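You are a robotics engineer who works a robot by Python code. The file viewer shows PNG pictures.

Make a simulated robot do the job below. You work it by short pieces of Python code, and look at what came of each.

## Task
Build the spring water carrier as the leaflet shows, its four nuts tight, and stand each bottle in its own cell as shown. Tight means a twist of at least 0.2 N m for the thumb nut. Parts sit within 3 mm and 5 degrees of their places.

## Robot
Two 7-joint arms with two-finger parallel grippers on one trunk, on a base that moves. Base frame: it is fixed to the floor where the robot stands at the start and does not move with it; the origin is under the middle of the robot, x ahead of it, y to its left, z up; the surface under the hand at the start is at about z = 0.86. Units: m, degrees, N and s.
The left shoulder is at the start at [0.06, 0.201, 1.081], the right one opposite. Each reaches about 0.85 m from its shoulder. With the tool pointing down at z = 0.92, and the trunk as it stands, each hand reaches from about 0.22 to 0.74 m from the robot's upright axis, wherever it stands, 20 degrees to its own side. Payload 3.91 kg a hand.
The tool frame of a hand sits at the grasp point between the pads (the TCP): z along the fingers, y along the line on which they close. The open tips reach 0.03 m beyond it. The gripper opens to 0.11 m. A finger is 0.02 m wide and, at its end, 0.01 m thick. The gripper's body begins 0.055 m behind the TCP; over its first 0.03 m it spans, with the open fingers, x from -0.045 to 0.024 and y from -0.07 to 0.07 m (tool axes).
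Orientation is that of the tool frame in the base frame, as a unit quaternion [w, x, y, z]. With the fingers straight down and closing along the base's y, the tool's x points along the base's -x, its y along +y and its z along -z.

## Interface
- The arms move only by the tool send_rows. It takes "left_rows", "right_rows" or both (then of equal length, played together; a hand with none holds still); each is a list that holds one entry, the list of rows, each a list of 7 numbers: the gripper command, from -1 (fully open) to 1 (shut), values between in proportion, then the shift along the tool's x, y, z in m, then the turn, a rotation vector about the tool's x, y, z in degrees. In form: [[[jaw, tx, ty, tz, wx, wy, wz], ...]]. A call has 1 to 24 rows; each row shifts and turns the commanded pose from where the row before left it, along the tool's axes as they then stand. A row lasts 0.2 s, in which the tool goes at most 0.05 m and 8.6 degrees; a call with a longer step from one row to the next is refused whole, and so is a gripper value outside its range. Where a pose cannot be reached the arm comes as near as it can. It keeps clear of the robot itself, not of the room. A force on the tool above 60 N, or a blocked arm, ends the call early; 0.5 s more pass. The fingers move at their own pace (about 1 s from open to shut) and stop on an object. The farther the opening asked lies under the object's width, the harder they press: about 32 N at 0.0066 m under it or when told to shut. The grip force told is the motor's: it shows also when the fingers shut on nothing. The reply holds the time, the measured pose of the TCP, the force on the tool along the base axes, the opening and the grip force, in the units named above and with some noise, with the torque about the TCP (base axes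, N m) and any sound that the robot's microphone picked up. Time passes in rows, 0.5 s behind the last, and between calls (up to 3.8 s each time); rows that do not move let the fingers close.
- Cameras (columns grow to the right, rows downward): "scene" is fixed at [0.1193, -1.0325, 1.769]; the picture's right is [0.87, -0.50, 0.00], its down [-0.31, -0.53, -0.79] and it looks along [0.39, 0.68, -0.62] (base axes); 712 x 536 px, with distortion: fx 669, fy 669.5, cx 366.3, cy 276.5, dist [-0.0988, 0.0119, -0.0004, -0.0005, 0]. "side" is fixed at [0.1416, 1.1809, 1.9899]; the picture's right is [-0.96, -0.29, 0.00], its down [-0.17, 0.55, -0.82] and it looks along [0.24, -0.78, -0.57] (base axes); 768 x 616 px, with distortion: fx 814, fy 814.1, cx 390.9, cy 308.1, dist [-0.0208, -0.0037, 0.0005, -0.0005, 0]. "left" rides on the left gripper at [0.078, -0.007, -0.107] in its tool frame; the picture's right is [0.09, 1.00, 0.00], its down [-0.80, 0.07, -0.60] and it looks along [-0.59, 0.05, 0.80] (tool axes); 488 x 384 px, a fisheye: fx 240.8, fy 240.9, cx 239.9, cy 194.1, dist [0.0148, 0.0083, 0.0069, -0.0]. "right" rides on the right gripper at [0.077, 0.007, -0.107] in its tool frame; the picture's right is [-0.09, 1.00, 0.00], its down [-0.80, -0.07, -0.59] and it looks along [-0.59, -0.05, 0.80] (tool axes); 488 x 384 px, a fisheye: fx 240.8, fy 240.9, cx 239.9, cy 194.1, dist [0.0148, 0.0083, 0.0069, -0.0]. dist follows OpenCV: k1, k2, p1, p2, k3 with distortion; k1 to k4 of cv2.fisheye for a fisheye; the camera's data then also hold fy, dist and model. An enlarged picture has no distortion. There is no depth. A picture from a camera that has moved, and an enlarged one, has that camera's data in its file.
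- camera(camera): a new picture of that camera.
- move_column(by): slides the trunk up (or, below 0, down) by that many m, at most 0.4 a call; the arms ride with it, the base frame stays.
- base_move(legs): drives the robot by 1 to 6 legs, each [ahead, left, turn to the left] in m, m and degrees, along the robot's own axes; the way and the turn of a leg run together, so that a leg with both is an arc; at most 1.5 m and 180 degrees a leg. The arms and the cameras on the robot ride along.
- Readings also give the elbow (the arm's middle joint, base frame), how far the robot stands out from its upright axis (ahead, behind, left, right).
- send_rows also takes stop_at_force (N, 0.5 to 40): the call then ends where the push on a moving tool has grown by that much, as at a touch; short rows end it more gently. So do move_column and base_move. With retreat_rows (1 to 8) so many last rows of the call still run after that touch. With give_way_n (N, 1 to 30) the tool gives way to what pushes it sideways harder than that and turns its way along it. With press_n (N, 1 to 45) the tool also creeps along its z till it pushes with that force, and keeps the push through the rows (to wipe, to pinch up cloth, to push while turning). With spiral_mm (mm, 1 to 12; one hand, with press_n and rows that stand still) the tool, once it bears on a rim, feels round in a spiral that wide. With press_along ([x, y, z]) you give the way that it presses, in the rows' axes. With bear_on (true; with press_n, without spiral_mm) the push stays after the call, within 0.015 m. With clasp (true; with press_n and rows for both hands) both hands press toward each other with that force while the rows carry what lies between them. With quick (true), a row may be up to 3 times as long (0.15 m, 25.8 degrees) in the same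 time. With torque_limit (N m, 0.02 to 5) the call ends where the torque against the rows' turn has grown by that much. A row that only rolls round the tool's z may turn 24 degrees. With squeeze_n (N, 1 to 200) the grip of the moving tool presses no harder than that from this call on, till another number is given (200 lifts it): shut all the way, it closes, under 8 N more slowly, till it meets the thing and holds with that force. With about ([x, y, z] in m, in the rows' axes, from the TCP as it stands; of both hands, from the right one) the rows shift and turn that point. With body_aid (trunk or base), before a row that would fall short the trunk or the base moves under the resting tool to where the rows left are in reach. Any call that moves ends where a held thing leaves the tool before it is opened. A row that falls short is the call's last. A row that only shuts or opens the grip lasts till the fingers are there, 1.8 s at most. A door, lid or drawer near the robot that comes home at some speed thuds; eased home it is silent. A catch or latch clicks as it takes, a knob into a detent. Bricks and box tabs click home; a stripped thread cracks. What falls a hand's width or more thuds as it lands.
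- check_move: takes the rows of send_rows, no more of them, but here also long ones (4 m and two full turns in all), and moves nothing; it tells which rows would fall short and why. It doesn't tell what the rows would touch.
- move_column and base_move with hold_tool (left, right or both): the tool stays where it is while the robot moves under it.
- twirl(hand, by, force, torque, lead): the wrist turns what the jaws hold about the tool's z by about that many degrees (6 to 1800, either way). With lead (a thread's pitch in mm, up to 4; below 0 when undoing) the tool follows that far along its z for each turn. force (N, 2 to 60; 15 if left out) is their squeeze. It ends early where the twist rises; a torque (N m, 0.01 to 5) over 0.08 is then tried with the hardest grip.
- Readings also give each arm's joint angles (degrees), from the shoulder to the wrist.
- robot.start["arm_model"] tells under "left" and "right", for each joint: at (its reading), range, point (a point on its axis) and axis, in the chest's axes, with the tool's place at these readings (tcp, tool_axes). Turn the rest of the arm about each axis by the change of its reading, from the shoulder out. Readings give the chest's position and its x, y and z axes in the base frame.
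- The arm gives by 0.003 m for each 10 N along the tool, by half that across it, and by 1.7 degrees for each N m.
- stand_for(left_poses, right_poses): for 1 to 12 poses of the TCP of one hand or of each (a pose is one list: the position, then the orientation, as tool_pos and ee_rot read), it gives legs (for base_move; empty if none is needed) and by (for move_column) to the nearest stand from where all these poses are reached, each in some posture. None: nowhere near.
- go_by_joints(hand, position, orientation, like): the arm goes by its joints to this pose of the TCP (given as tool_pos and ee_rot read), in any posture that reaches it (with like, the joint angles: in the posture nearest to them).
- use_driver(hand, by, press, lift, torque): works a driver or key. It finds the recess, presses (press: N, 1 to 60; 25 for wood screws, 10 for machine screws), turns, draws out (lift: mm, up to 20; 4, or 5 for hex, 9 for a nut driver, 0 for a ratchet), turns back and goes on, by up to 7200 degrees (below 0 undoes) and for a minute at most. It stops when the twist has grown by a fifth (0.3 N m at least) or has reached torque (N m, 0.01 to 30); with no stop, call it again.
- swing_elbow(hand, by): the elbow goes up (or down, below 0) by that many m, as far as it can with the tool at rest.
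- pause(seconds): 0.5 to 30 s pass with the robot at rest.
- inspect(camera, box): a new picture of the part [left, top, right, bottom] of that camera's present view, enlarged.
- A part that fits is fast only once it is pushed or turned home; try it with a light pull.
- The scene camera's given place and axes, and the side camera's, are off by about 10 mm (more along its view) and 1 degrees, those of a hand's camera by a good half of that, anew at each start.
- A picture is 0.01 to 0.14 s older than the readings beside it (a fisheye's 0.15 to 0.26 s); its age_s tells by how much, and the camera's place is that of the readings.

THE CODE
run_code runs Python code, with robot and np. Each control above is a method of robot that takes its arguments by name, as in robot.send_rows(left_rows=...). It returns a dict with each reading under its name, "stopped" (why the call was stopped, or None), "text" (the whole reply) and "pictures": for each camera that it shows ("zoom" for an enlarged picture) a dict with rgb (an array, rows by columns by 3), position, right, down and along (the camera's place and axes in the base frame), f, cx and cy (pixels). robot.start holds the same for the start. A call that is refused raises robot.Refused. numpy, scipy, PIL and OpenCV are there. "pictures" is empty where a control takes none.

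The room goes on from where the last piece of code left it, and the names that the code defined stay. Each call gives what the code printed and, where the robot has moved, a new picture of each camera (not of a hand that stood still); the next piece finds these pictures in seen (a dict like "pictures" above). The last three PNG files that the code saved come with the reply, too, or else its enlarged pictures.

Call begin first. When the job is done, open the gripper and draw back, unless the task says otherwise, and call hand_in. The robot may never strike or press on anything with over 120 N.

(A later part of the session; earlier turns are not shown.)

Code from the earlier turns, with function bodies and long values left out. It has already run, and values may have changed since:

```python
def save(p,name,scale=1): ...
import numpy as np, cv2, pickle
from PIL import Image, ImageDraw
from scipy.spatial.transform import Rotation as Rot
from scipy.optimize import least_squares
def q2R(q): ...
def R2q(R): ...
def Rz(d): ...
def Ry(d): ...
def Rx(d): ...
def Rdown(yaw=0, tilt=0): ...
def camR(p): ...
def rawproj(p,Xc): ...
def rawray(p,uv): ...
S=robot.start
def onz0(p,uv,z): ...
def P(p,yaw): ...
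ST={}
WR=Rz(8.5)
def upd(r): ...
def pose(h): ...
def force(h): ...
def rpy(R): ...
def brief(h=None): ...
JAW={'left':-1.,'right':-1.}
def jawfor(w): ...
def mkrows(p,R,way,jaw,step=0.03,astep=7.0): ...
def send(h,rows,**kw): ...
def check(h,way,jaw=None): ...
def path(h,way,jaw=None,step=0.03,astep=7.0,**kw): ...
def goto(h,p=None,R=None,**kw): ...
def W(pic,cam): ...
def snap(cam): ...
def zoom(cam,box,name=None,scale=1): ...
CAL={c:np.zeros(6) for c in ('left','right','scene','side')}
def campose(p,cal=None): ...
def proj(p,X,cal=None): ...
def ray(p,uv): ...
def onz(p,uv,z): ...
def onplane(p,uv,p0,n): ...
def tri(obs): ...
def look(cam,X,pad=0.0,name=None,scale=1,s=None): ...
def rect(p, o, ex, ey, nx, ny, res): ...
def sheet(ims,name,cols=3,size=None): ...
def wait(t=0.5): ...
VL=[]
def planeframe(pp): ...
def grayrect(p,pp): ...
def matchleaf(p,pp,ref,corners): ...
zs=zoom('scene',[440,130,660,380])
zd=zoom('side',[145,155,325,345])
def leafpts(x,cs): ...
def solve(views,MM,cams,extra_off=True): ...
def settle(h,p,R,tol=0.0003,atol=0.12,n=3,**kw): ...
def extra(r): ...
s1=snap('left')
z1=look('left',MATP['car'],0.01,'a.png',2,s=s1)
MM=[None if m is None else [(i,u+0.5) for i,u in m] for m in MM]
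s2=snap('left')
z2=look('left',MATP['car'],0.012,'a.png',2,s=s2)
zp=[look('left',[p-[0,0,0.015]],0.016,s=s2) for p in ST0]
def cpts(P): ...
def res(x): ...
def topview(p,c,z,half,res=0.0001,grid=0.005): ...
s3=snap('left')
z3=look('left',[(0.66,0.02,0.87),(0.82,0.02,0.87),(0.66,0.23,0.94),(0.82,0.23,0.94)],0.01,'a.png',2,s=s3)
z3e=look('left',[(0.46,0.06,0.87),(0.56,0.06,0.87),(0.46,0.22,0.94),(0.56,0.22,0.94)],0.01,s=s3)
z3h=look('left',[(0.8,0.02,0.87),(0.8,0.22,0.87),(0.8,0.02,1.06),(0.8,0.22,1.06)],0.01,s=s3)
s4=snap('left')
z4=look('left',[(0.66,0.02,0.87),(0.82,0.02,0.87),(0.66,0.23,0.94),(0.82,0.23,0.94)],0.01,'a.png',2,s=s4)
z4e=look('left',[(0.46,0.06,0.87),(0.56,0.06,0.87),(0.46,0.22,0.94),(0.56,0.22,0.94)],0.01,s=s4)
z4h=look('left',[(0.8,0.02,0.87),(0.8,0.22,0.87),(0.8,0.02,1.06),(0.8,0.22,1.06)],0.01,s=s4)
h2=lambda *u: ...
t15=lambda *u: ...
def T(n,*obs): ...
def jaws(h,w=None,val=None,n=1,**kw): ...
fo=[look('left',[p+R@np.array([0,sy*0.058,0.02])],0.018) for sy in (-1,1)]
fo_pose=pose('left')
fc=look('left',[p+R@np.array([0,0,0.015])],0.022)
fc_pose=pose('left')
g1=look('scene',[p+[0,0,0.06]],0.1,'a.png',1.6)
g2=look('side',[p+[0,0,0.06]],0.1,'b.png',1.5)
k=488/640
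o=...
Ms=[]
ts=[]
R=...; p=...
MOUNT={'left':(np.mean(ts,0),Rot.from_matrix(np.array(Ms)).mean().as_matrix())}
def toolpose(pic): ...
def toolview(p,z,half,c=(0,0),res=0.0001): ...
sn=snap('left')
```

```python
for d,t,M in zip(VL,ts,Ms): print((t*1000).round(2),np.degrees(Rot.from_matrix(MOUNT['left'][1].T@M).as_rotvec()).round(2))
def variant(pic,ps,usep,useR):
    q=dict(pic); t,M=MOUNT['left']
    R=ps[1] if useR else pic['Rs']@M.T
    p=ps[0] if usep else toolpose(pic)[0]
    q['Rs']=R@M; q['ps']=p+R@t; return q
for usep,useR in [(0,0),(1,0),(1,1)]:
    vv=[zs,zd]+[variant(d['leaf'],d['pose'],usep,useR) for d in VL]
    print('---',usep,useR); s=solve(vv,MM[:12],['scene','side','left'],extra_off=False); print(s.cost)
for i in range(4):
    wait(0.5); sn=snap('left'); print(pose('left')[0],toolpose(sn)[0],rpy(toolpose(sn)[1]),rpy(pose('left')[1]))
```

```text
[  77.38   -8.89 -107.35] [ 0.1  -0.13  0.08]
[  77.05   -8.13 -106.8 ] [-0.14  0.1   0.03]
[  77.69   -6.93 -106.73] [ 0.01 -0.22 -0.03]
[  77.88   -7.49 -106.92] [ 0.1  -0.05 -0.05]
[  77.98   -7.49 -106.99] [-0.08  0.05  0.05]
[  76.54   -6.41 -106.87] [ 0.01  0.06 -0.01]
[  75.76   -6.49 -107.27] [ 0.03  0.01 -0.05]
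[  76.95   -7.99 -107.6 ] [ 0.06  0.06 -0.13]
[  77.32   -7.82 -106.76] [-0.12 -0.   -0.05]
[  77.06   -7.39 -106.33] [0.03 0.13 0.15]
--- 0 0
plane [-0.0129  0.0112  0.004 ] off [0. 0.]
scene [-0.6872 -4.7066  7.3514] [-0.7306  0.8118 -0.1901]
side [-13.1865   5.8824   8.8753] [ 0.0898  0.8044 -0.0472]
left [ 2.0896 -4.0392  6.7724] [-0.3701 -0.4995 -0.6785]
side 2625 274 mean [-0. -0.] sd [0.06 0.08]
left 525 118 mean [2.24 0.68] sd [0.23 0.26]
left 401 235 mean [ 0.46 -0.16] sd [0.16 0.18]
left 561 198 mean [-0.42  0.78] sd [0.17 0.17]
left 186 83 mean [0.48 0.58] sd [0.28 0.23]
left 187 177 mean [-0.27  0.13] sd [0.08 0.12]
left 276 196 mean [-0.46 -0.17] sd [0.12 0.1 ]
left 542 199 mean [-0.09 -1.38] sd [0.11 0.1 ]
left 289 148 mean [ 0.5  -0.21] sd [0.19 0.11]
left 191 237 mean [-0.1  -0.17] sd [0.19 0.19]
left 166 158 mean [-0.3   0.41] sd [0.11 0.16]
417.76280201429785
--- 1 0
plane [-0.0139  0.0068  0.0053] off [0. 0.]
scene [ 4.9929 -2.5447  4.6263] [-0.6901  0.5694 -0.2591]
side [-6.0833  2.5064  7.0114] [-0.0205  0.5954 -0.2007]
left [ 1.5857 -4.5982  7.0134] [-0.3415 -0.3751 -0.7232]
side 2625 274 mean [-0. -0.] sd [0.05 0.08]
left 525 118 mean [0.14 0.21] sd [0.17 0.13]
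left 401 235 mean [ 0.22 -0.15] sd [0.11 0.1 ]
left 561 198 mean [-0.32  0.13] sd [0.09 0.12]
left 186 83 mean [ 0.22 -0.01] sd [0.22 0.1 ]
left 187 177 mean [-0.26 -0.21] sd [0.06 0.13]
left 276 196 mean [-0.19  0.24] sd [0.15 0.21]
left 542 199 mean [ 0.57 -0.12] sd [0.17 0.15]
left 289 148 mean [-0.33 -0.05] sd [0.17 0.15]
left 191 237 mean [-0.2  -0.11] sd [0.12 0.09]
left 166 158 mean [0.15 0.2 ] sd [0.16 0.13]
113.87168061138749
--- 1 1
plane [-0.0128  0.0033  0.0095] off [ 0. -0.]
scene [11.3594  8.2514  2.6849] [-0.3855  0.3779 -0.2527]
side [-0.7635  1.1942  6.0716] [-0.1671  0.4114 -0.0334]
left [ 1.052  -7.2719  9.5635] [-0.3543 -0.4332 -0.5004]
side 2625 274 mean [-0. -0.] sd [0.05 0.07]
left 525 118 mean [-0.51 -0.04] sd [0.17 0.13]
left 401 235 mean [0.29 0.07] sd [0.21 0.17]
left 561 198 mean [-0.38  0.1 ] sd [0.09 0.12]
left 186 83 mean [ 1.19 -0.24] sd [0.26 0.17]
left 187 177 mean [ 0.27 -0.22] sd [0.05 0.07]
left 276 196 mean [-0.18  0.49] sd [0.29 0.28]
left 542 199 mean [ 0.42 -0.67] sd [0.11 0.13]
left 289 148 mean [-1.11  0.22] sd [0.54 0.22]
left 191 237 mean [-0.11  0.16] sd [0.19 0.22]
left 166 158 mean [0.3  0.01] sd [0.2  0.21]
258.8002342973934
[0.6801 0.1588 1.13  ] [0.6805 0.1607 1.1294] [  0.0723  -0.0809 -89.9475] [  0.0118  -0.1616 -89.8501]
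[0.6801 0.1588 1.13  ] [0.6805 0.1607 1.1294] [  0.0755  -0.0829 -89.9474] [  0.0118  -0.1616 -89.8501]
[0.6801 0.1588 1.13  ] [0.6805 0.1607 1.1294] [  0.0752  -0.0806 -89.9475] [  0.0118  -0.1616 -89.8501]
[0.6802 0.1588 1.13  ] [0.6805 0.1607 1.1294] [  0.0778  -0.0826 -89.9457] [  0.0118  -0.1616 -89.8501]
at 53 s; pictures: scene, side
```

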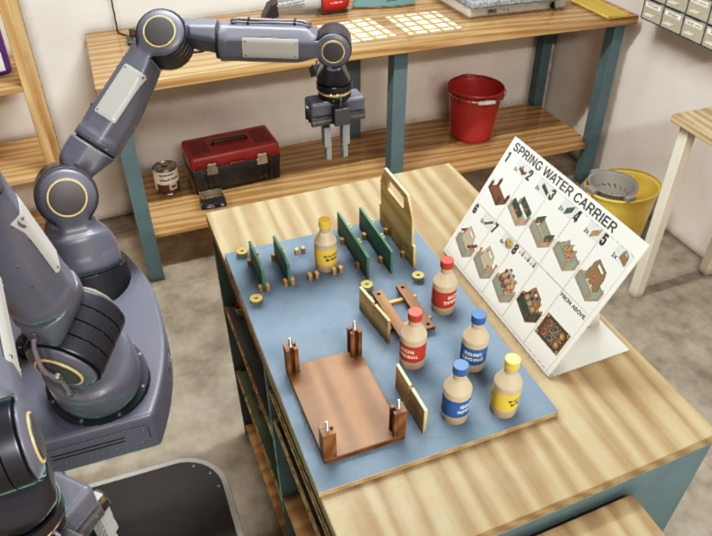

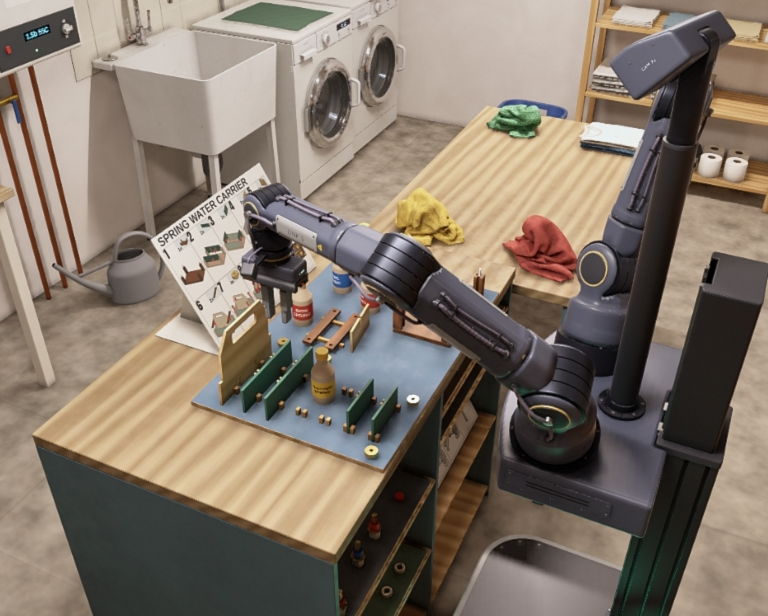

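```python
MOUNT['left']=(np.array([0.0775,-0.007,-0.107]),MOUNT['left'][1])
pr=S['pictures']['right']; Rr=q2R(S['right_ee_rot']); U,_,Vt=np.linalg.svd(Rr.T@camR(pr)); MOUNT['right']=(np.array([0.077,0.007,-0.107]),U@Vt)
def fixp(q,p=None):
    if q['cam'] in MOUNT:
        t,M=MOUNT[q['cam']]; 
        if p is None: p=pose(q['cam'])[0]
        q['ps']=np.array(p)+q['Rs']@M.T@t
    return q
def snap(cam):
    r=robot.camera(camera=cam); return fixp(W(r['pictures'][cam],cam))
def zoom(cam,box,name=None,scale=1):
    r=robot.inspect(camera=cam,box=[int(round(b)) for b in box]); p=fixp(W(r['pictures']['zoom'],cam))
    if name: save(p,name,scale)
    return p
for d in VL: fixp(d['full'],d['pose'][0]); fixp(d['leaf'],d['pose'][0])
for q in [s1,z1]: fixp(q,(0.5187,-0.2393,1.0801))
for q in [s2,z2]+zp: fixp(q,(0.5211,-0.3203,1.0599))
for q in [s3,z3,z3e,z3h]: fixp(q,(0.6598,0.0909,1.1391))
for q in [s4,z4,z4e,z4h,fc]+fo: fixp(q,(0.68,0.1585,1.13))
k=488/640
FT={'left':[(fo[0],(434,104),1,-0.055),(fo[0],(474,384),-1,-0.055),(fo[1],(318,102),1,0.055),(fo[1],(223,357),-1,0.055),(fc,(166,91),1,-0.0121),(fc,(521,124),1,0.0121)]}
FT['left']=[(a,np.array(b)*k,c,d) for a,b,c,d in FT['left']]
PTS=[] # extra tie points: list of [(pic,uv),...]
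PTS+=[[(z3,h2(433,671)),(z4,h2(459,624))],[(z3,h2(430,634)),(z4,h2(448,667))],[(z3,h2(411,445)),(z4,h2(404,841))],[(z3,h2(407,398)),(z4,h2(395,875))],[(z3e,t15(289,377)),(z4e,t15(1295,602))],[(z3e,t15(304,339)),(z4e,t15(1302,638))],[(z3e,t15(381,571)),(z4e,t15(1036,224))],[(z3,h2(498,321)),(z4,h2(323,840))]]
def solve2(views,MM,cams,wf=1.0):
    n0=6+6*len(cams)
    def res(x,split=False):
        cal={c:x[6+6*i:12+6*i] for i,c in enumerate(cams)}
        X=leafpts(x[:3],cal['scene']); out=[]
        for v,m in zip(views,MM):
            if m is None or v is zs: out.append(np.zeros(0)); continue
            idx=[i for i,_ in m]; uv=np.array([u for _,u in m])
            e=(proj(v,X[idx],cal[v['cam']])-uv)
            if split: out.append(e.ravel()); continue
            e=e/v['f']*500
            out.append(np.r_[e.mean(0)/0.4,((e-e.mean(0))/0.3*np.sqrt(6/len(e))).ravel()])
        fr=[]
        for c in cams:
            for pic,uv,sx,y in FT.get(c,[]):
                pt,R=toolpose(pic); fr.append((proj(pic,pt+R@[sx*x[3],y+np.sign(y)*x[4],x[5]],cal[c])[0]-uv)/2.0*wf)
        pr=[]
        for i,ob in enumerate(PTS):
            for pic,uv in ob: pr.append((proj(pic,x[n0+3*i:n0+3*i+3],cal[pic['cam']])[0]-uv)/0.8)
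        if split: return out,fr,pr
        pri=[np.r_[cal[c][:3]/0.01,cal[c][3:]/0.02] for c in cams]
        return np.concatenate(out+fr+pr+pri+[[(x[3]-0.0097)/0.001,(x[4]-0.0007)/0.0003,(x[5]-0.03)/0.001]])
    x0=np.r_[0,0,0,0.01,0.0007,0.03,np.concatenate([CAL[c] for c in cams]),np.concatenate([tri(o)[0] for o in PTS])]
    s=least_squares(res,x0,loss='soft_l1',x_scale='jac')
    print('plane',s.x[:3],'finger',s.x[3:6]*1000)
    sig=np.sqrt(np.diag(np.linalg.inv(s.jac.T@s.jac)))
    for i,c in enumerate(cams): print(c,s.x[6+6*i:9+6*i]*1000,np.degrees(s.x[9+6*i:12+6*i]),'+-',sig[6+6*i:9+6*i]*1000,np.degrees(sig[9+6*i:12+6*i]))
    out,fr,pr=res(s.x,True)
    for v,e in zip(views,out):
        if len(e): e=e.reshape(-1,2); print(v['cam'],int(v['f']),len(e),'mean',e.mean(0).round(2),'sd',e.std(0).round(2))
    print('fingers',np.array(fr).round(1).tolist()); print('ties',np.array(pr).round(1).tolist())
    return s
views=[zs,zd]+[d['leaf'] for d in VL]; MM=MM[:12]
s=solve2(views,MM,['scene','side','left'])
```

```text
plane [-0.0162  0.0041  0.0044] finger [ 9.6412  0.5361 29.225 ]
scene [10.5191 -4.5932  4.8475] [-0.7339  0.3077 -0.277 ] +- [1.5125 1.202  1.4125] [0.0428 0.068  0.05  ]
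side [0.7357 0.1282 4.6268] [-0.0665  0.4151 -0.373 ] +- [8.3226 8.0848 6.6957] [0.2265 0.2438 0.2724]
left [ 1.343  -4.0338  6.8818] [-0.3393 -0.2817 -0.8547] +- [0.1027 0.302  0.3357] [0.0188 0.0248 0.0348]
side 2625 274 mean [-0.   -0.01] sd [0.09 0.25]
left 525 118 mean [-0.46 -0.23] sd [0.12 0.11]
left 401 235 mean [ 0.38 -0.22] sd [0.11 0.13]
left 561 198 mean [-1.17  0.03] sd [0.07 0.12]
left 186 83 mean [-0.62 -0.07] sd [0.11 0.08]
left 187 177 mean [-0.61 -0.19] sd [0.08 0.12]
left 276 196 mean [-0.35  0.03] sd [0.13 0.14]
left 542 199 mean [ 0.37 -0.02] sd [0.16 0.23]
left 289 148 mean [-0.26 -0.03] sd [0.14 0.12]
left 191 237 mean [-0.45  0.14] sd [0.11 0.05]
left 166 158 mean [-0.07  0.2 ] sd [0.11 0.09]
fingers [[-0.4, -0.4], [0.0, -1.6], [0.6, 0.4], [0.5, 0.4], [1.5, -0.2], [-0.6, -0.3]]
ties [[0.1, -0.0], [0.1, 0.0], [-0.0, 0.0], [-0.0, -0.0], [0.2, -0.0], [0.3, 0.1], [0.2, -0.0], [0.3, 0.1], [1.5, 0.4], [1.9, -0.1], [0.6, 0.2], [0.6, -0.1], [1.4, 0.5], [0.8, -0.1], [0.3, -0.0], [0.3, 0.1]]
at 53 s; pictures: none, as the robot has not moved
```

```python
for i,c in enumerate(['scene','side','left']): CAL[c]=s.x[6+6*i:12+6*i].copy()
LEAF=leafpts(s.x[:3],CAL['scene'])
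T('w1 top +v',(z3,h2(642,861)),(z4,h2(254,335)));T('w1 top -v',(z3,h2(653,138)),(z4h,t15(736,1216)))
T('w2 top +v',(z3,h2(467,846)),(z4,h2(500,362)));T('w2 rib',(z3,h2(433,671)),(z4,h2(459,624)));T('w2 rib',(z3,h2(407,398)),(z4,h2(395,875)))
T('post top',(z1,h2(163,782)),(z2,h2(187,782)));T('stud',(z1,h2(184,827)),(z2,h2(207,836)));T('stud',(z1,h2(568,857)),(z2,h2(570,864)))
T('floor',(z1,h2(512,770)),(z2,h2(523,732)))
def fpose(h):
    wait(0.5); s=snap(h); return toolpose(s)
def fine(h,p,R,n=4,tol=0.00025,atol=0.08,verbose=True,**kw):
    p=np.array(p,float)
    for i in range(n+1):
        p0,R0=fpose(h); e=p-p0; a=np.degrees(Rot.from_matrix(R@R0.T).as_rotvec())
        if verbose and (i==n or (np.linalg.norm(e)<tol and np.linalg.norm(a)<atol)): print('  fine',i,(e*1000).round(2),a.round(2))
        if (np.linalg.norm(e)<tol and np.linalg.norm(a)<atol) or i==n: break
        r=send(h,mkrows(p0,R0,[(p,R)],JAW[h],0.02,5),**kw)
        if r['stopped']: print('STOPPED',r['stopped']); break
    return p0,R0
way=[((0.66,0.12,1.13),Rdown(0)),((0.6985,0.113,1.10),Rdown(90))]
print(check('left',way)); path('left',way)
goto('left',(0.6985,0.113,1.0),Rdown(90)); fine('left',(0.6985,0.113,1.0),Rdown(90)); brief('left')
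s5=snap('left')
za=look('left',[(0.6985,0.0215,0.932)],0.015,s=s5); zb=look('left',[(0.6985,0.205,0.932)],0.02,s=s5); zc=look('left',[(0.6985,0.084,0.932)],0.015,s=s5)
sheet([topview(za,(0.6985,0.0215),0.932,0.015,0.00006),topview(zc,(0.6985,0.084),0.932,0.015,0.00006),topview(zb,(0.6985,0.205),0.932,0.015,0.00006)],'a.png',3)
```

```text
w1 top +v [0.697  0.2041 0.9347] [0.07, 0.07]
w1 top -v [0.6982 0.0228 0.9376] [0.04, 0.04]
w2 top +v [0.7505 0.2044 0.9348] [0.1, 0.1]
w2 rib [0.756  0.1487 0.9348] [0.05, 0.05]
w2 rib [0.7559 0.0794 0.9356] [0.1, 0.1]
post top [ 0.6014 -0.1861  0.9395] [0.53, 0.53]
stud [ 0.5898 -0.1821  0.9601] [0.52, 0.52]
stud [ 0.4688 -0.1834  0.9611] [0.25, 0.25]
floor [ 0.4788 -0.1726  0.8794] [0.46, 0.46]
every row is in reach
  fine 4 [-0.76  1.22  0.5 ] [ 0.31 -0.13 -0.  ]
left p [0.6993 0.1118 0.9995] rpy [ 0.21  0.42 89.9 ] F [-0.7  0.3 -0.4] T [ 0.01  0.03 -0.01] w 0.0242 gf 0.0 stop None
at 66 s; pictures: scene, left, side, a.png
```

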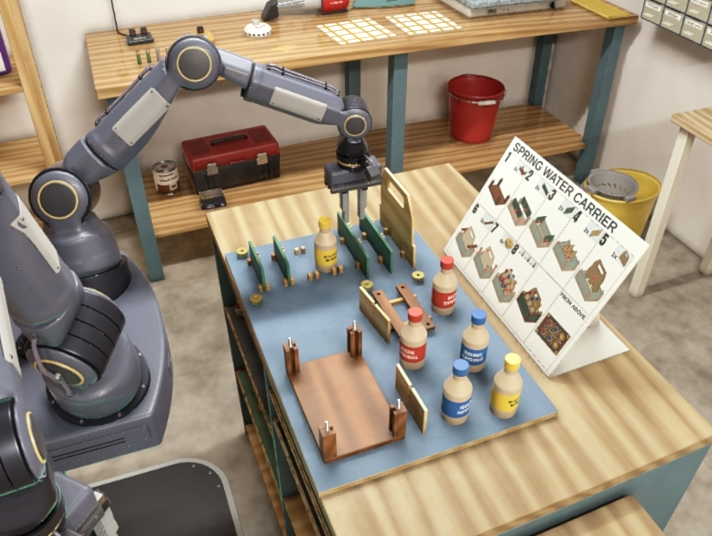

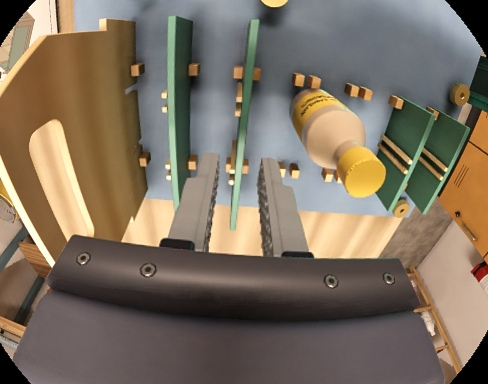

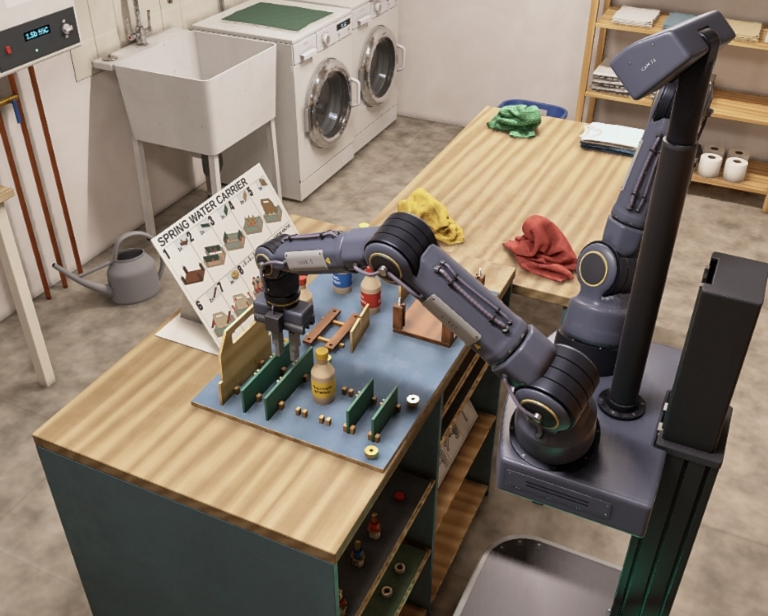

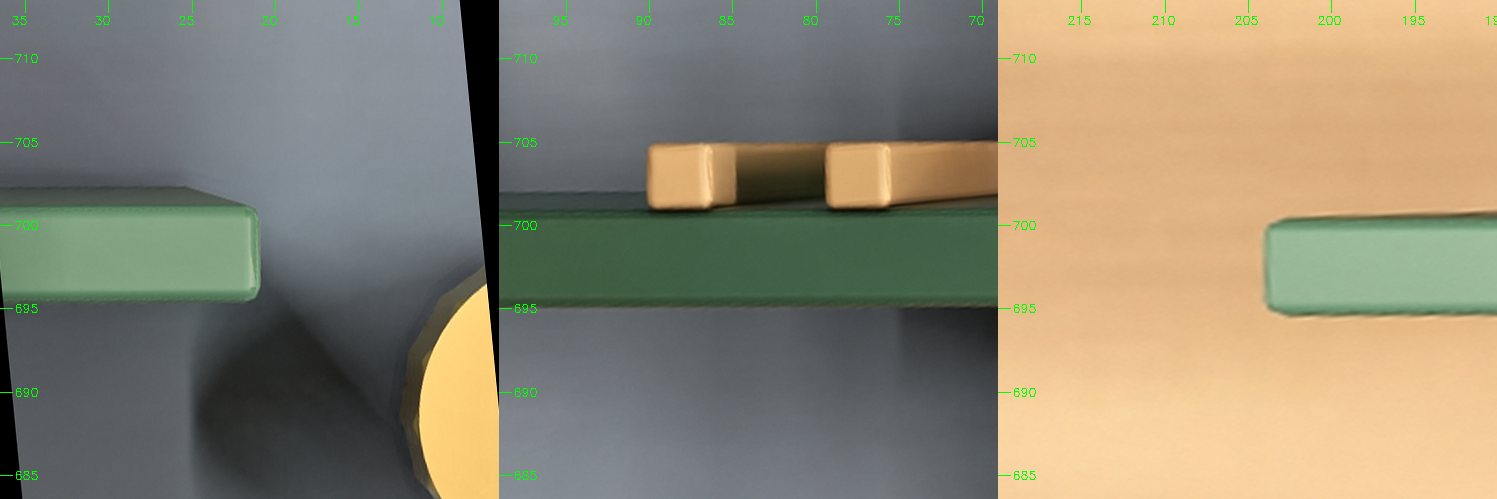

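```python
def probe():
    wait(0.5); s=snap('left'); raw=W(robot.camera(camera='left')['pictures']['left'],'left')
    z=zoom('left',[235,5,275,45])
    return pose('left')[0],toolpose(raw),z
base=probe()
def shift(z):
    # where the wall end appears with the reference camera pose
    q=dict(z); q['ps']=base[2]['ps']
    f=lambda im: cv2.cvtColor(topview(im,(0.6985,0.0215),0.932,0.012,0.00005,0),cv2.COLOR_RGB2HSV)[...,1].astype(np.float32)
    a=f(base[2]); b=f(q)
    c=cv2.matchTemplate(b,a[150:330,100:300],cv2.TM_CCOEFF_NORMED); j,i=np.unravel_index(c.argmax(),c.shape)
    return np.array([(j-150)*0.05,(i-100)*0.05]),c.max()
cmd=np.zeros(3); R=base[1][1]
for d in [(0,0,0),(0,0,0),(0.5,0,0),(0.5,0,0),(0.5,0,0),(-0.5,0,0),(-0.5,0,0),(-0.5,0,0),(0,0.5,0),(0,0.5,0),(0,0.5,0),(0,-0.5,0),(0,-0.5,0),(0,-0.5,0),(0,0,0)]:
    cmd+=d; send('left',[[JAW['left']]+list(R.T@np.array(d)/1000)+[0,0,0]])
    p0=pose('left')[0]
    p,(pc,Rc),z=probe()
    print(cmd,'imm',((p0-base[0])*1000).round(1),'read',((p-base[0])*1000).round(1),'cam',((pc-base[1][0])*1000).round(1),'img',shift(z)[0].round(2),rpy(Rc).round(2))
```

```text
[0. 0. 0.] imm [-0.1 -0.   0. ] read [-0.1 -0.  -0.1] cam [-0. -0. -0.] img [0. 0.] [ 0.13  0.3  90.01]
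[0. 0. 0.] imm [0. 0. 0.] read [0. 0. 0.] cam [0. 0. 0.] img [0. 0.] [ 0.13  0.3  90.01]
[0.5 0.  0. ] imm [1.7 0.7 0.9] read [1.4 0.7 0.7] cam [ 1.2  0.2 -0.6] img [1.55 0.  ] [ 0.17  0.27 89.99]
[1. 0. 0.] imm [1.4 0.7 0.6] read [1.4 0.7 0.7] cam [ 1.1  0.1 -0.6] img [1.5 0. ] [ 0.17  0.27 89.99]
[1.5 0.  0. ] imm [ 3.5  1.2 -0.8] read [ 3.4  1.2 -0.9] cam [ 3.1 -0.8 -0.9] img [2.6  0.15] [ 0.08  0.24 90.01]
[1. 0. 0.] imm [3.2 0.3 0.1] read [3.3 0.3 0.1] cam [ 2.  -0.2 -1.3] img [2.15 0.1 ] [ 0.2   0.25 89.92]
[0.5 0.  0. ] imm [3.3 0.3 0.1] read [3.3 0.3 0.1] cam [ 2.  -0.2 -1.4] img [2.15 0.1 ] [ 0.21  0.25 89.92]
[0. 0. 0.] imm [1.6 1.7 0.6] read [1.7 1.7 0.7] cam [0.3 0.5 0. ] img [1.15 0.15] [ 0.17  0.3  89.99]
[0.  0.5 0. ] imm [2.  3.4 1. ] read [2.  3.5 0.9] cam [ 1.3  2.  -2. ] img [0.95 1.35] [ 0.14  0.25 89.98]
[0. 1. 0.] imm [2.  3.4 0.8] read [1.9 3.5 0.9] cam [ 1.3  2.  -2. ] img [0.95 1.35] [ 0.14  0.25 89.98]
[0.  1.5 0. ] imm [1.9 3.4 0.9] read [1.9 3.4 0.9] cam [ 1.3  2.  -2. ] img [0.95 1.35] [ 0.14  0.25 89.98]
[0. 1. 0.] imm [2.  3.5 0.9] read [1.9 3.4 0.9] cam [ 1.3  2.  -2. ] img [0.95 1.35] [ 0.14  0.25 89.98]
[0.  0.5 0. ] imm [ 0.7  0.4 -0.9] read [ 0.8  0.1 -0.7] cam [ 0.1  0.8 -0.5] img [1.15 0.65] [ 0.14  0.28 89.92]
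[0. 0. 0.] imm [ 0.8  0.1 -0.7] read [ 0.8  0.2 -0.7] cam [ 0.1  0.8 -0.5] img [1.1  0.65] [ 0.14  0.28 89.92]
[0. 0. 0.] imm [ 0.8  0.1 -0.7] read [ 0.8  0.1 -0.7] cam [ 0.1  0.8 -0.5] img [1.1  0.65] [ 0.14  0.28 89.92]
at 80 s; pictures: scene, side, 230_zoom.png, 235_zoom.png, 240_zoom.png
```

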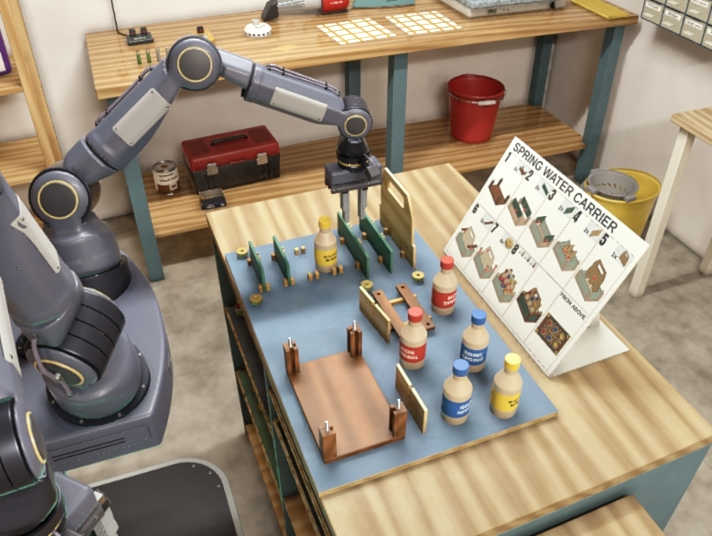

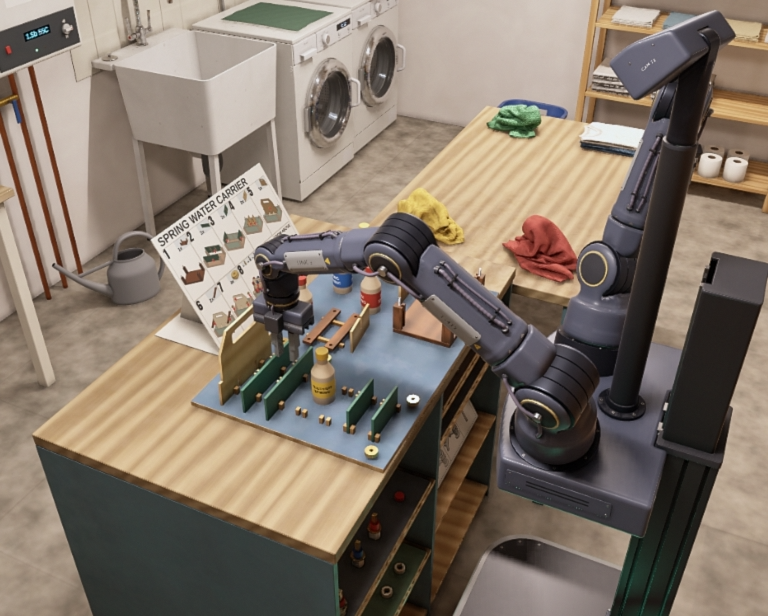

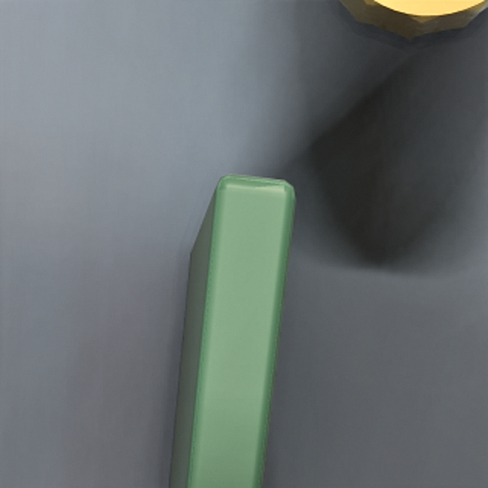

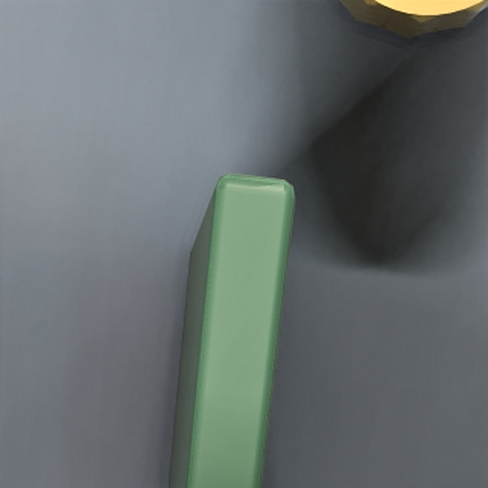

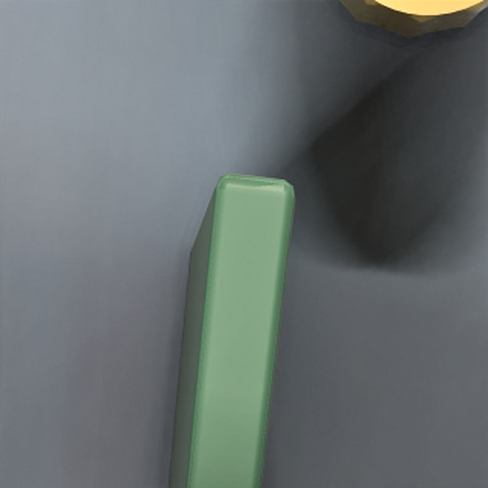

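```python
base=probe(); cmd=np.zeros(3); R=base[1][1]
def test(ds):
    global cmd
    rows=[]
    for d in ds: cmd=cmd+d; rows.append([JAW['left']]+list(R.T@np.array(d)/1000)+[0,0,0])
    send('left',rows); p,(pc,Rc),z=probe()
    print(cmd,'read',((p-base[0])*1000).round(1),'cam',((pc-base[1][0])*1000).round(1),'img',shift(z)[0].round(2),rpy(Rc).round(2))
up=(0,0,8);dn=(0,0,-8)
test([up,dn]);test([up,dn]);test([up,(0.5,0,0),dn]);test([up,(0.5,0,0),dn]);test([up,(0,0.5,0),dn]);test([up,(0,0.5,0),dn]);test([up,(-1,-1,0),dn])
print()
test([(2,0,0)]);test([(-2,0,0)]);test([(0,2,0)]);test([(0,-2,0)]);test([(0,0,-1)]*3);test([(0,0,-1)]*3);test([(0,0,6)])
Image.new('RGB',(8,8)).save('a.png')
```

```text
[0. 0. 0.] read [-1.   0.1  0.5] cam [-1.2 -1.2 -1.3] img [-1.  -0.5] [ 0.11  0.28 89.99]
[0. 0. 0.] read [-0.8  0.3  0.4] cam [ 0.4 -1.8  0.1] img [-0.9 -1.3] [ 0.11  0.28 89.93]
[0.5 0.  0. ] read [-0.8  0.9  1.6] cam [-0.4 -0.4  0.3] img [-0.15  0.05] [ 0.23  0.31 90.04]
[1. 0. 0.] read [1.1 1.2 0.7] cam [ 0.7  0.5 -0.3] img [0.5 0.4] [ 0.16  0.36 90.07]
[1.  0.5 0. ] read [1.6 1.5 1.1] cam [ 0.2  0.4 -0.2] img [-0.05  0.35] [ 0.16  0.36 90.07]
[1. 1. 0.] read [0.4 1.  0.6] cam [ 0.2 -0.3 -0.7] img [0.25 1.15] [ 0.2   0.4  89.98]
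[0. 0. 0.] read [0.7 1.1 1.1] cam [ 0.2 -0.4 -1.5] img [-0.6  0.1] [ 0.09  0.32 89.96]

[2. 0. 0.] read [2.6 1.6 1. ] cam [ 2.5 -0.1 -0. ] img [ 1.85 -0.45] [ 0.13  0.22 90.04]
[0. 0. 0.] read [1.3 2.1 0.1] cam [ 1.3 -0.9 -0.2] img [0.5  0.15] [ 0.26  0.28 90.01]
[0. 2. 0.] read [0.2 4.  1.6] cam [ 0.6  1.4 -1.2] img [0.05 1.7 ] [ 0.15  0.21 90.01]
[0. 0. 0.] read [0.5 0.8 0.9] cam [ 1.4 -0.7 -1.1] img [-0.15  0.35] [ 0.15  0.32 90.03]
[ 0.  0. -3.] read [-0.   1.5 -2.4] cam [ 0.4 -0.4 -2.6] img [0.1  0.05] [ 0.18  0.28 89.95]
[ 0.  0. -6.] read [-0.   0.9 -5. ] cam [-0.4 -0.4 -7.4] img [-0.35  0.4 ] [ 0.13  0.27 89.98]
[0. 0. 0.] read [0.1 0.3 0.6] cam [-1.1 -1.4 -1.3] img [-0.2 -0.4] [ 0.19  0.32 89.92]
at 99 s; pictures: scene, side, a.png
```

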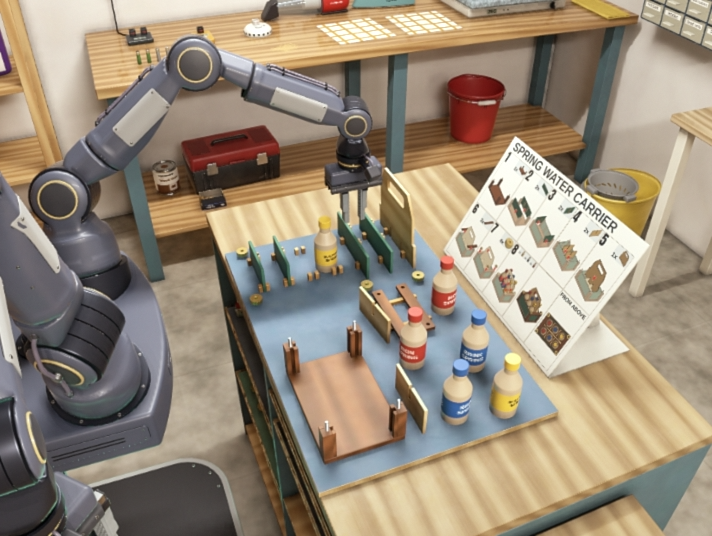

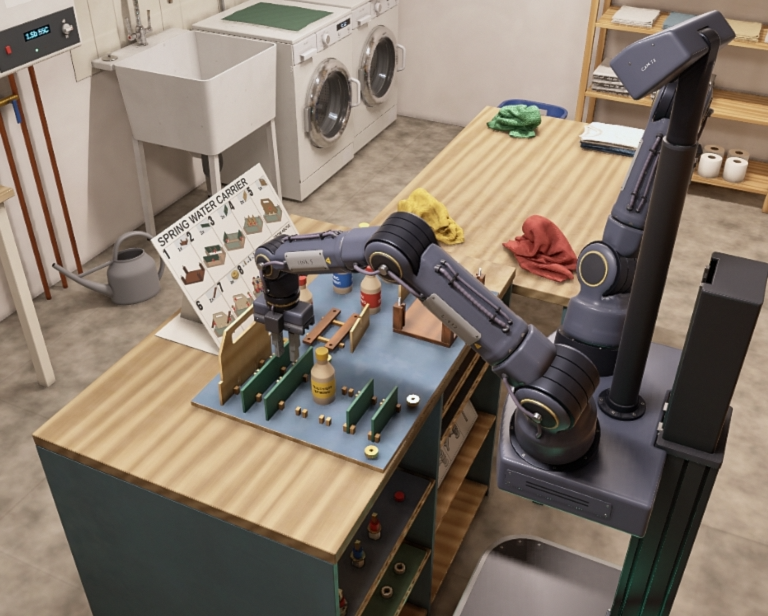

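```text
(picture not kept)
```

```python
base=probe(); cmd=np.zeros(3); R=base[1][1]
def test(ds):
    global cmd
    rows=[]
    for d in ds: cmd=cmd+d; rows.append([JAW['left']]+list(R.T@np.array(d)/1000)+[0,0,0])
    send('left',rows); p,(pc,Rc),z=probe(); q=dict(z); q['Rs']=base[2]['Rs']
    print(cmd,'raw',shift(q)[0].round(2),'img',shift(z)[0].round(2),'read',((p-base[0])*1000).round(1),rpy(Rc).round(2),ST['trunk travel left (down, up)'])
test([up,dn]);test([up,dn]);test([up,dn]);test([up,(0.5,0,0),dn]);test([up,(0.5,0,0),dn]);test([up,(0,0.5,0),dn]);test([up,(0,0.5,0),dn]);test([up,(-1,-1,0),dn])
print()
test([(2,0,0)]);test([(-2,0,0)]);test([(0,2,0)]);test([(0,-2,0)]);test([(0,0,-1)]*3);test([(0,0,-1)]*3);test([(0,0,6)])
print()
for i in range(6): test([(0.3,0.3,0)])
for i in range(6): test([(-0.3,-0.3,0)])
Image.new('RGB',(8,8)).save('a.png')
```

```text
[0. 0. 0.] raw [-0.15  0.25] img [-0.45  0.  ] read [0.2 1.5 0. ] [ 0.1   0.26 89.86] [-0.575, 0.015]
[0. 0. 0.] raw [0.3 0.5] img [0.1 0.1] read [0.8 1.1 1. ] [ 0.14  0.2  90.03] [-0.575, 0.015]
[0. 0. 0.] raw [-0.1   0.75] img [-0.3   0.35] read [-0.2  1.4  1. ] [ 0.14  0.2  90.03] [-0.575, 0.015]
[0.5 0.  0. ] raw [0.8  1.05] img [0.6 0.7] read [0.5 0.9 1. ] [ 0.14  0.2  90.03] [-0.575, 0.015]
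[1. 0. 0.] raw [0.55 0.9 ] img [0.35 0.55] read [1.1 1.6 0.6] [ 0.14  0.2  90.03] [-0.575, 0.015]
[1.  0.5 0. ] raw [1.2  0.55] img [1.   0.55] read [1.4 0.2 0.2] [ 0.16  0.31 90.08] [-0.575, 0.015]
[1. 1. 0.] raw [2.   1.15] img [1.65 0.95] read [1.1 0.7 1.5] [ 0.1   0.26 90.04] [-0.575, 0.015]
[0. 0. 0.] raw [ 0.35 -1.15] img [ 0.45 -1.35] read [ 0.6 -0.8  1.3] [ 0.23  0.25 89.93] [-0.575, 0.015]

[2. 0. 0.] raw [ 2.4  -0.45] img [ 2.2 -0.7] read [2.5 1.6 0.1] [ 0.15  0.23 89.99] [-0.575, 0.015]
[0. 0. 0.] raw [ 0.7  -0.05] img [ 0.45 -0.2 ] read [-0.4  0.4  1.3] [ 0.13  0.27 90.02] [-0.575, 0.015]
[0. 2. 0.] raw [0.55 1.65] img [0.6 1.5] read [0.2 3.  1.3] [ 0.24  0.28 90.03] [-0.575, 0.015]
[0. 0. 0.] raw [0.25 0.35] img [0.  0.1] read [0.4 0.5 0.3] [ 0.12  0.25 90.01] [-0.575, 0.015]
[ 0.  0. -3.] raw [-0.4   0.05] img [-0.6  -0.35] read [-0.8  0.7 -2.4] [ 0.13  0.2  89.98] [-0.575, 0.015]
[ 0.  0. -6.] raw [0.45 0.45] img [0.3 0.7] read [-0.6 -0.9 -5.4] [ 0.16  0.4  90.03] [-0.575, 0.015]
[0. 0. 0.] raw [ 0.35 -0.6 ] img [ 0.15 -0.85] read [-0.2 -0.2  0.4] [ 0.13  0.24 89.97] [-0.575, 0.015]

[0.3 0.3 0. ] raw [0.35 0.25] img [0.25 0.25] read [ 0.2  0.2 -0.8] [ 0.17  0.31 90.04] [-0.575, 0.015]
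[0.6 0.6 0. ] raw [0.3  0.25] img [0.2 0.2] read [ 0.2  0.2 -0.8] [ 0.17  0.31 90.03] [-0.575, 0.015]
[0.9 0.9 0. ] raw [0.75 0.75] img [0.65 0.7 ] read [1.5 1.3 0.3] [ 0.17  0.31 90.04] [-0.575, 0.015]
[1.2 1.2 0. ] raw [1.25 1.3 ] img [1.   1.35] read [0.8 2.5 0.3] [ 0.12  0.33 90.01] [-0.575, 0.015]
[1.5 1.5 0. ] raw [1.8 1.3] img [1.35 1.05] read [2.  1.4 0.6] [ 0.07  0.24 90.01] [-0.575, 0.015]
[1.8 1.8 0. ] raw [1.8 1.3] img [1.35 1.05] read [2.  1.4 0.6] [ 0.07  0.24 90.01] [-0.575, 0.015]
[1.5 1.5 0. ] raw [1.   1.35] img [0.5  1.25] read [ 0.4  1.2 -0.6] [ 0.06  0.28 90.05] [-0.575, 0.015]
[1.2 1.2 0. ] raw [0.95 1.35] img [0.5 1.2] read [ 0.4  1.2 -0.6] [ 0.07  0.28 90.05] [-0.575, 0.015]
[0.9 0.9 0. ] raw [0.95 1.35] img [0.5 1.2] read [ 0.4  1.2 -0.6] [ 0.06  0.28 90.05] [-0.575, 0.015]
[0.6 0.6 0. ] raw [0.65 0.  ] img [0.6 0. ] read [-0.1  0.6 -0.8] [ 0.19  0.32 90.02] [-0.575, 0.015]
[0.3 0.3 0. ] raw [0.7 0. ] img [0.65 0.  ] read [-0.1  0.6 -0.8] [ 0.19  0.32 90.03] [-0.575, 0.015]
[-0. -0.  0.] raw [-0.2  0. ] img [-0.5 -0.2] read [ 0.2  1.  -0.5] [ 0.1   0.26 89.98] [-0.575, 0.015]
at 130 s; pictures: scene, side, a.png
```

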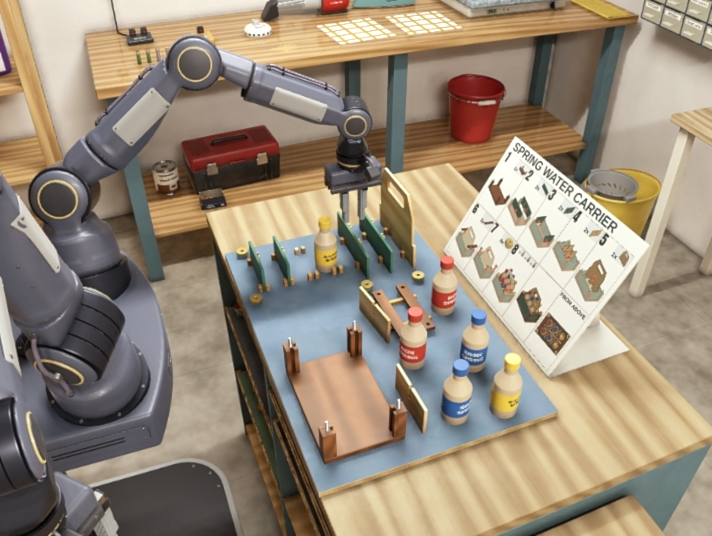

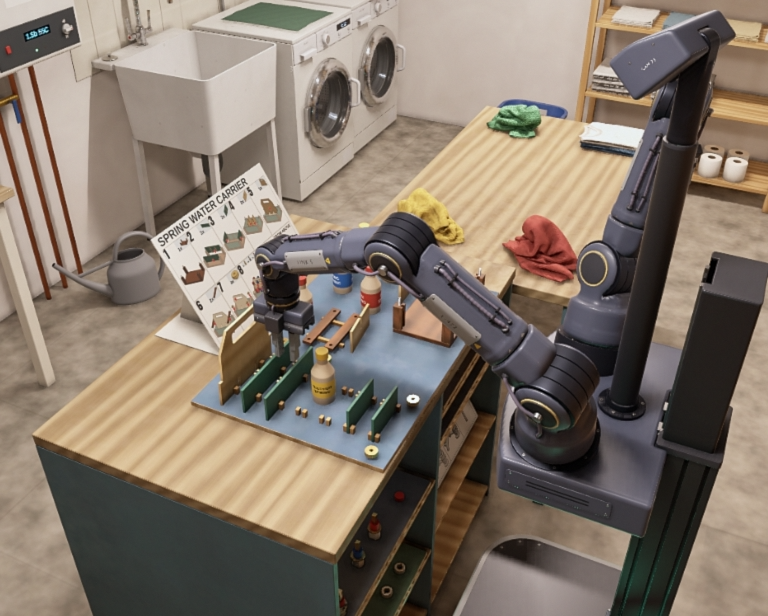

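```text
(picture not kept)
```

```python
lib5 = r'''
CMD={}
def resync(h):
    p,R=pose(h); CMD[h]=[p,R,1]
def cmdp(h): return CMD[h][0].copy(),CMD[h][1].copy()
def send(h,rows,free=True,**kw):
    r=upd(robot.send_rows(**{h+'_rows':[rows]},**kw)); JAW[h]=rows[-1][0]; extra(r)
    p,R,n=CMD[h]; moved=False
    for row in rows:
        p=p+R@np.array(row[1:4]); R=R@Rot.from_rotvec(np.radians(row[4:7])).as_matrix(); moved|=bool(np.abs(row[1:]).max()>1e-4)
    pm,Rm=pose(h); e=pm-p; a=Rot.from_matrix(Rm@R.T).as_rotvec()
    if r['stopped'] or any(k in kw for k in('press_n','give_way_n','about')) or np.linalg.norm(e)>0.004 or np.linalg.norm(a)>0.02:
        if not r['stopped'] and not any(k in kw for k in('press_n','give_way_n','about')): print('  resync',(e*1000).round(1),np.degrees(a).round(2))
        resync(h)
    elif free and moved:
        g=max(1/(n+1),0.2); CMD[h]=[p+g*e,Rot.from_rotvec(g*a).as_matrix()@R,n+1]
    else: CMD[h]=[p,R,n]
    return r
def path(h,way,jaw=None,step=0.03,astep=7.0,**kw):
    if jaw is None: jaw=JAW[h]
    p,R=cmdp(h); rows=mkrows(p,R,way,jaw,step,astep)
    nch=int(np.ceil(len(rows)/24)); sz=int(np.ceil(len(rows)/nch))
    for i in range(0,len(rows),sz):
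        r=send(h,rows[i:i+sz],**kw)
        if r['stopped']: print('STOPPED',r['stopped']); break
    return r
def goto(h,p=None,R=None,**kw):
    p0,R0=cmdp(h)
    return path(h,[(p0 if p is None else p,R0 if R is None else R)],**kw)
def rel(h,d,rot=None,**kw):
    p0,R0=cmdp(h)
    return path(h,[(p0+np.array(d,float),R0 if rot is None else rot@R0)],**kw)
def safe(h,way,**kw):
    t=check(h,way)
    if 'every row is in reach' not in t: raise Exception(t)
    return path(h,way,**kw)
def fixp(q,p=None):
    if q['cam'] in MOUNT:
        t,M=MOUNT[q['cam']]
        if p is None: p=pose(q['cam'])[0]
        q['ps']=0.6*(np.array(p)+q['Rs']@M.T@t)+0.4*(WR@np.array(q['position']))
    return q
# ---- edge fitting
def boxhit(o,X,boxes,eps=0.0008):
    # True where segment o->X passes through a box (lo,hi), all in the object frame
    d=X-o; L=np.linalg.norm(d,axis=1); hit=np.zeros(len(X),bool); dd=np.where(np.abs(d)<1e-12,1e-12,d)
    for lo,hi in boxes:
        t1=(np.array(lo)+0.0002-o)/dd; t2=(np.array(hi)-0.0002-o)/dd
        tn=np.minimum(t1,t2).max(1); tf=np.maximum(t1,t2).min(1)
        hit|=(tn<tf)&(tf>0)&(tn<1-eps/L)
    return hit
def gripboxes(w):
    h=w/2
    return [((-0.011,h-0.0003,-0.06),(0.011,h+0.011,0.031)),((-0.011,-h-0.011,-0.06),(0.011,-h+0.0003,0.031)),
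            ((-0.011,h,-0.06),(0.011,h+0.017,0.005)),((-0.011,-h-0.017,-0.06),(0.011,-h,0.005)),((-0.026,-0.058,-0.11),(0.026,0.058,-0.052))]
def objpose(x): return np.array(x[:3]),Rot.from_euler('xyz',x[3:6],degrees=True).as_matrix()
def fitedges(pics,segs,x0,dofs=(0,1,2,5),boxes=(),held=(),radii=(2.5,1.5,0.8,0.6),ds=0.0007,name=None,verbose=True,thr=6,cols=4,size=488):
    # radii in mm; segs in the object frame; held: boxes in tool frame of the hand carrying the camera
    x=np.array(x0,float); P=[];Tn=[]
    for a,b in segs:
        a=np.array(a,float);b=np.array(b,float);L=np.linalg.norm(b-a);n=max(2,min(60,int((L-0.0016)/ds)))
        for t in np.linspace(0.0008/L,1-0.0008/L,n): P.append(a+t*(b-a)); Tn.append((b-a)/L)
    P=np.array(P);Tn=np.array(Tn); ims=[cv2.GaussianBlur(p['rgb'].astype(np.float32),(0,0),1.2) for p in pics]
    for rad in radii:
        t,R=objpose(x); meas=[]
        for p,im in zip(pics,ims):
            o,Rc=campose(p); X=t+P@R.T; uv=proj(p,X); H,Wd=im.shape[:2]
            ok=(uv[:,0]>8)&(uv[:,0]<Wd-8)&(uv[:,1]>8)&(uv[:,1]<H-8)&(((X-o)@Rc)[:,2]>0.02)
            ok&=~boxhit(R.T@(o-t),P,boxes)
            if p['cam'] in MOUNT:
                pt,Rt=toolpose(p); ok&=~boxhit(Rt.T@(o-pt),(X-pt)@Rt,gripboxes(p.get('w',ST[p['cam']+'_gripper_width']))+list(held))
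            idx=np.where(ok)[0]
            if not len(idx): meas.append(None); continue
            uv=uv[idx]; tg=proj(p,X[idx]+1e-4*Tn[idx]@R.T)-uv; tg/=np.linalg.norm(tg,axis=1)[:,None]; nr=np.c_[-tg[:,1],tg[:,0]]
            ppm=p['f']/((X[idx]-o)@Rc)[:,2]/1000; rp=max(2.0,rad*np.median(ppm)); ss=np.arange(-rp-1,rp+1.01,0.25)
            g=(uv[:,None,:]+ss[None,:,None]*nr[:,None,:]-0.5).astype(np.float32)
            pr=cv2.remap(im,g[...,0],g[...,1],cv2.INTER_LINEAR,borderMode=cv2.BORDER_REPLICATE)
            gr=np.linalg.norm(pr[:,8:]-pr[:,:-8],axis=2); s2=ss[4:-4]
            k=(gr*np.exp(-0.5*(s2/rp)**2)).argmax(1); ar=np.arange(len(k)); good=(gr[ar,k]>thr)&(k>0)&(k<len(s2)-1)
            meas.append((idx[good],(uv+s2[k][:,None]*nr)[good],nr[good],ppm[good],np.minimum(1,gr[ar,k][good]/30)))
        def res(v):
            y=x.copy(); y[list(dofs)]=v; t,R=objpose(y)
            return np.concatenate([((proj(p,t+P[m[0]]@R.T)-m[1])*m[2]).sum(1)/m[3]*m[4] for p,m in zip(pics,meas) if m is not None and len(m[0])]+[(v-np.array(x0,float)[list(dofs)])*np.array([30,30,30,0.05,0.05,0.05])[list(dofs)]])
        s=least_squares(res,x[list(dofs)],loss='cauchy',f_scale=max(0.12,rad/4),x_scale=np.array([1e-3]*3+[0.3]*3)[list(dofs)]); x[list(dofs)]=s.x
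    if verbose: print('  fit',(x[:3]*1000).round(2),x[3:].round(2),'n',[0 if m is None else len(m[0]) for m in meas],'med',np.median(np.abs(s.fun)).round(3))
    if name:
        t,R=objpose(x); out=[]
        for p,m in zip(pics,meas):
            im=p['rgb'].copy()
            if m is not None and len(m[0]):
                for u in proj(p,t+P[m[0]]@R.T): cv2.circle(im,(int((u[0]-0.5)*16),int((u[1]-0.5)*16)),14,(0,255,0),-1,cv2.LINE_AA,4)
            out.append(im)
        sheet(out,name,cols,size)
    return x
# carrier model: origin at centre of the post-top plane
A_,B_=0.0707,0.1085; SA,SB=0.0597,0.0975
def poly(pts,z=0,close=False):
    pts=[(p[0],p[1],z) for p in pts]
    return [(pts[i],pts[i+1]) for i in range(len(pts)-1)]+([(pts[-1],pts[0])] if close else [])
def mirbox(lo,hi,sa,sb):
    a=np.array(lo)*[sa,sb,1]; b=np.array(hi)*[sa,sb,1]; return np.minimum(a,b),np.maximum(a,b)
POSTSEG=[];POSTBOX=[];POSTSEG_OUT=[]
for sa in(1,-1):
    for sb in(1,-1):
        m=lambda L:[(a*sa,b*sb) for a,b in L]
        a1,a2,a3,a4=SA+.0035,SA-.0035,SA-.011,SA-.005; b1,b2,b3,b4=SB+.0035,SB-.0035,SB-.011,SB-.005
        o_=poly(m([(a1,b3),(A_,b3),(A_,B_),(a3,B_),(a3,b1)]))+poly(m([(a3,b2),(a3,b3),(a2,b3)]))
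        POSTSEG_OUT+=o_
        POSTSEG+=o_+poly(m([(a1,b3),(a1,b4)]))+poly(m([(a2,b3),(a2,b4)]))+poly(m([(a3,b1),(a4,b1)]))+poly(m([(a3,b2),(a4,b2)]))
        POSTBOX+=[mirbox((a4,b4,-.06),(A_,B_,0),sa,sb),mirbox((SA-.0035,SB-.0035,0),(SA+.0035,SB+.0035,.02),sa,sb)]
CAR=np.array([0.5293,-0.2817,0.9452,0,0,-0.13])
def cw(a,b,z=0,x=None):
    t,R=objpose(CAR if x is None else x); return t+R@np.array([a,b,z],float)
def postpics(cam,which=((1,-1),(-1,-1),(1,1),(-1,1))):
    s=snap(cam); out=[]
    for sa,sb in which:
        X=cw(sa*SA,sb*SB); uv=proj(s,X)[0]; H,Wd=s['rgb'].shape[:2]
        if not(5<uv[0]<Wd-5 and 5<uv[1]<H-5): continue
        if cam in MOUNT and uv[1]>250: continue
        try: z=look(cam,[X],0.016,s=s)
        except robot.Refused as e: print(e); continue
        z['w']=ST.get(cam+'_gripper_width'); out.append(z)
    return out
'''
open('lib5.py','w').write(lib5); exec(lib5)
resync('left'); resync('right')
for q in [s2,z2]+zp: fixp(q,(0.5211,-0.3203,1.0599)); q['w']=0.11
x=fitedges(zp,POSTSEG,CAR,boxes=POSTBOX,name='a.png',cols=2,size=600)
x=fitedges(zp,POSTSEG,CAR,dofs=range(6),boxes=POSTBOX)
zsc=postpics('scene'); x=fitedges(zsc,POSTSEG,CAR,boxes=POSTBOX,dofs=(0,1,5),radii=(4,2.5,1.5,0.8,0.6),name='b.png',cols=2,size=600)
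```

```text
fit [ 529.8  -282.32  944.53] [0.   0.   0.17] n [114, 113, 102, 102] med 0.114
  fit [ 529.79 -282.33  944.39] [0.11 0.   0.16] n [114, 114, 102, 102] med 0.076
  fit [ 529.98 -280.98  945.2 ] [0.   0.   0.11] n [100, 103, 101, 102] med 0.1
at 130 s; pictures: a.png, b.png
```

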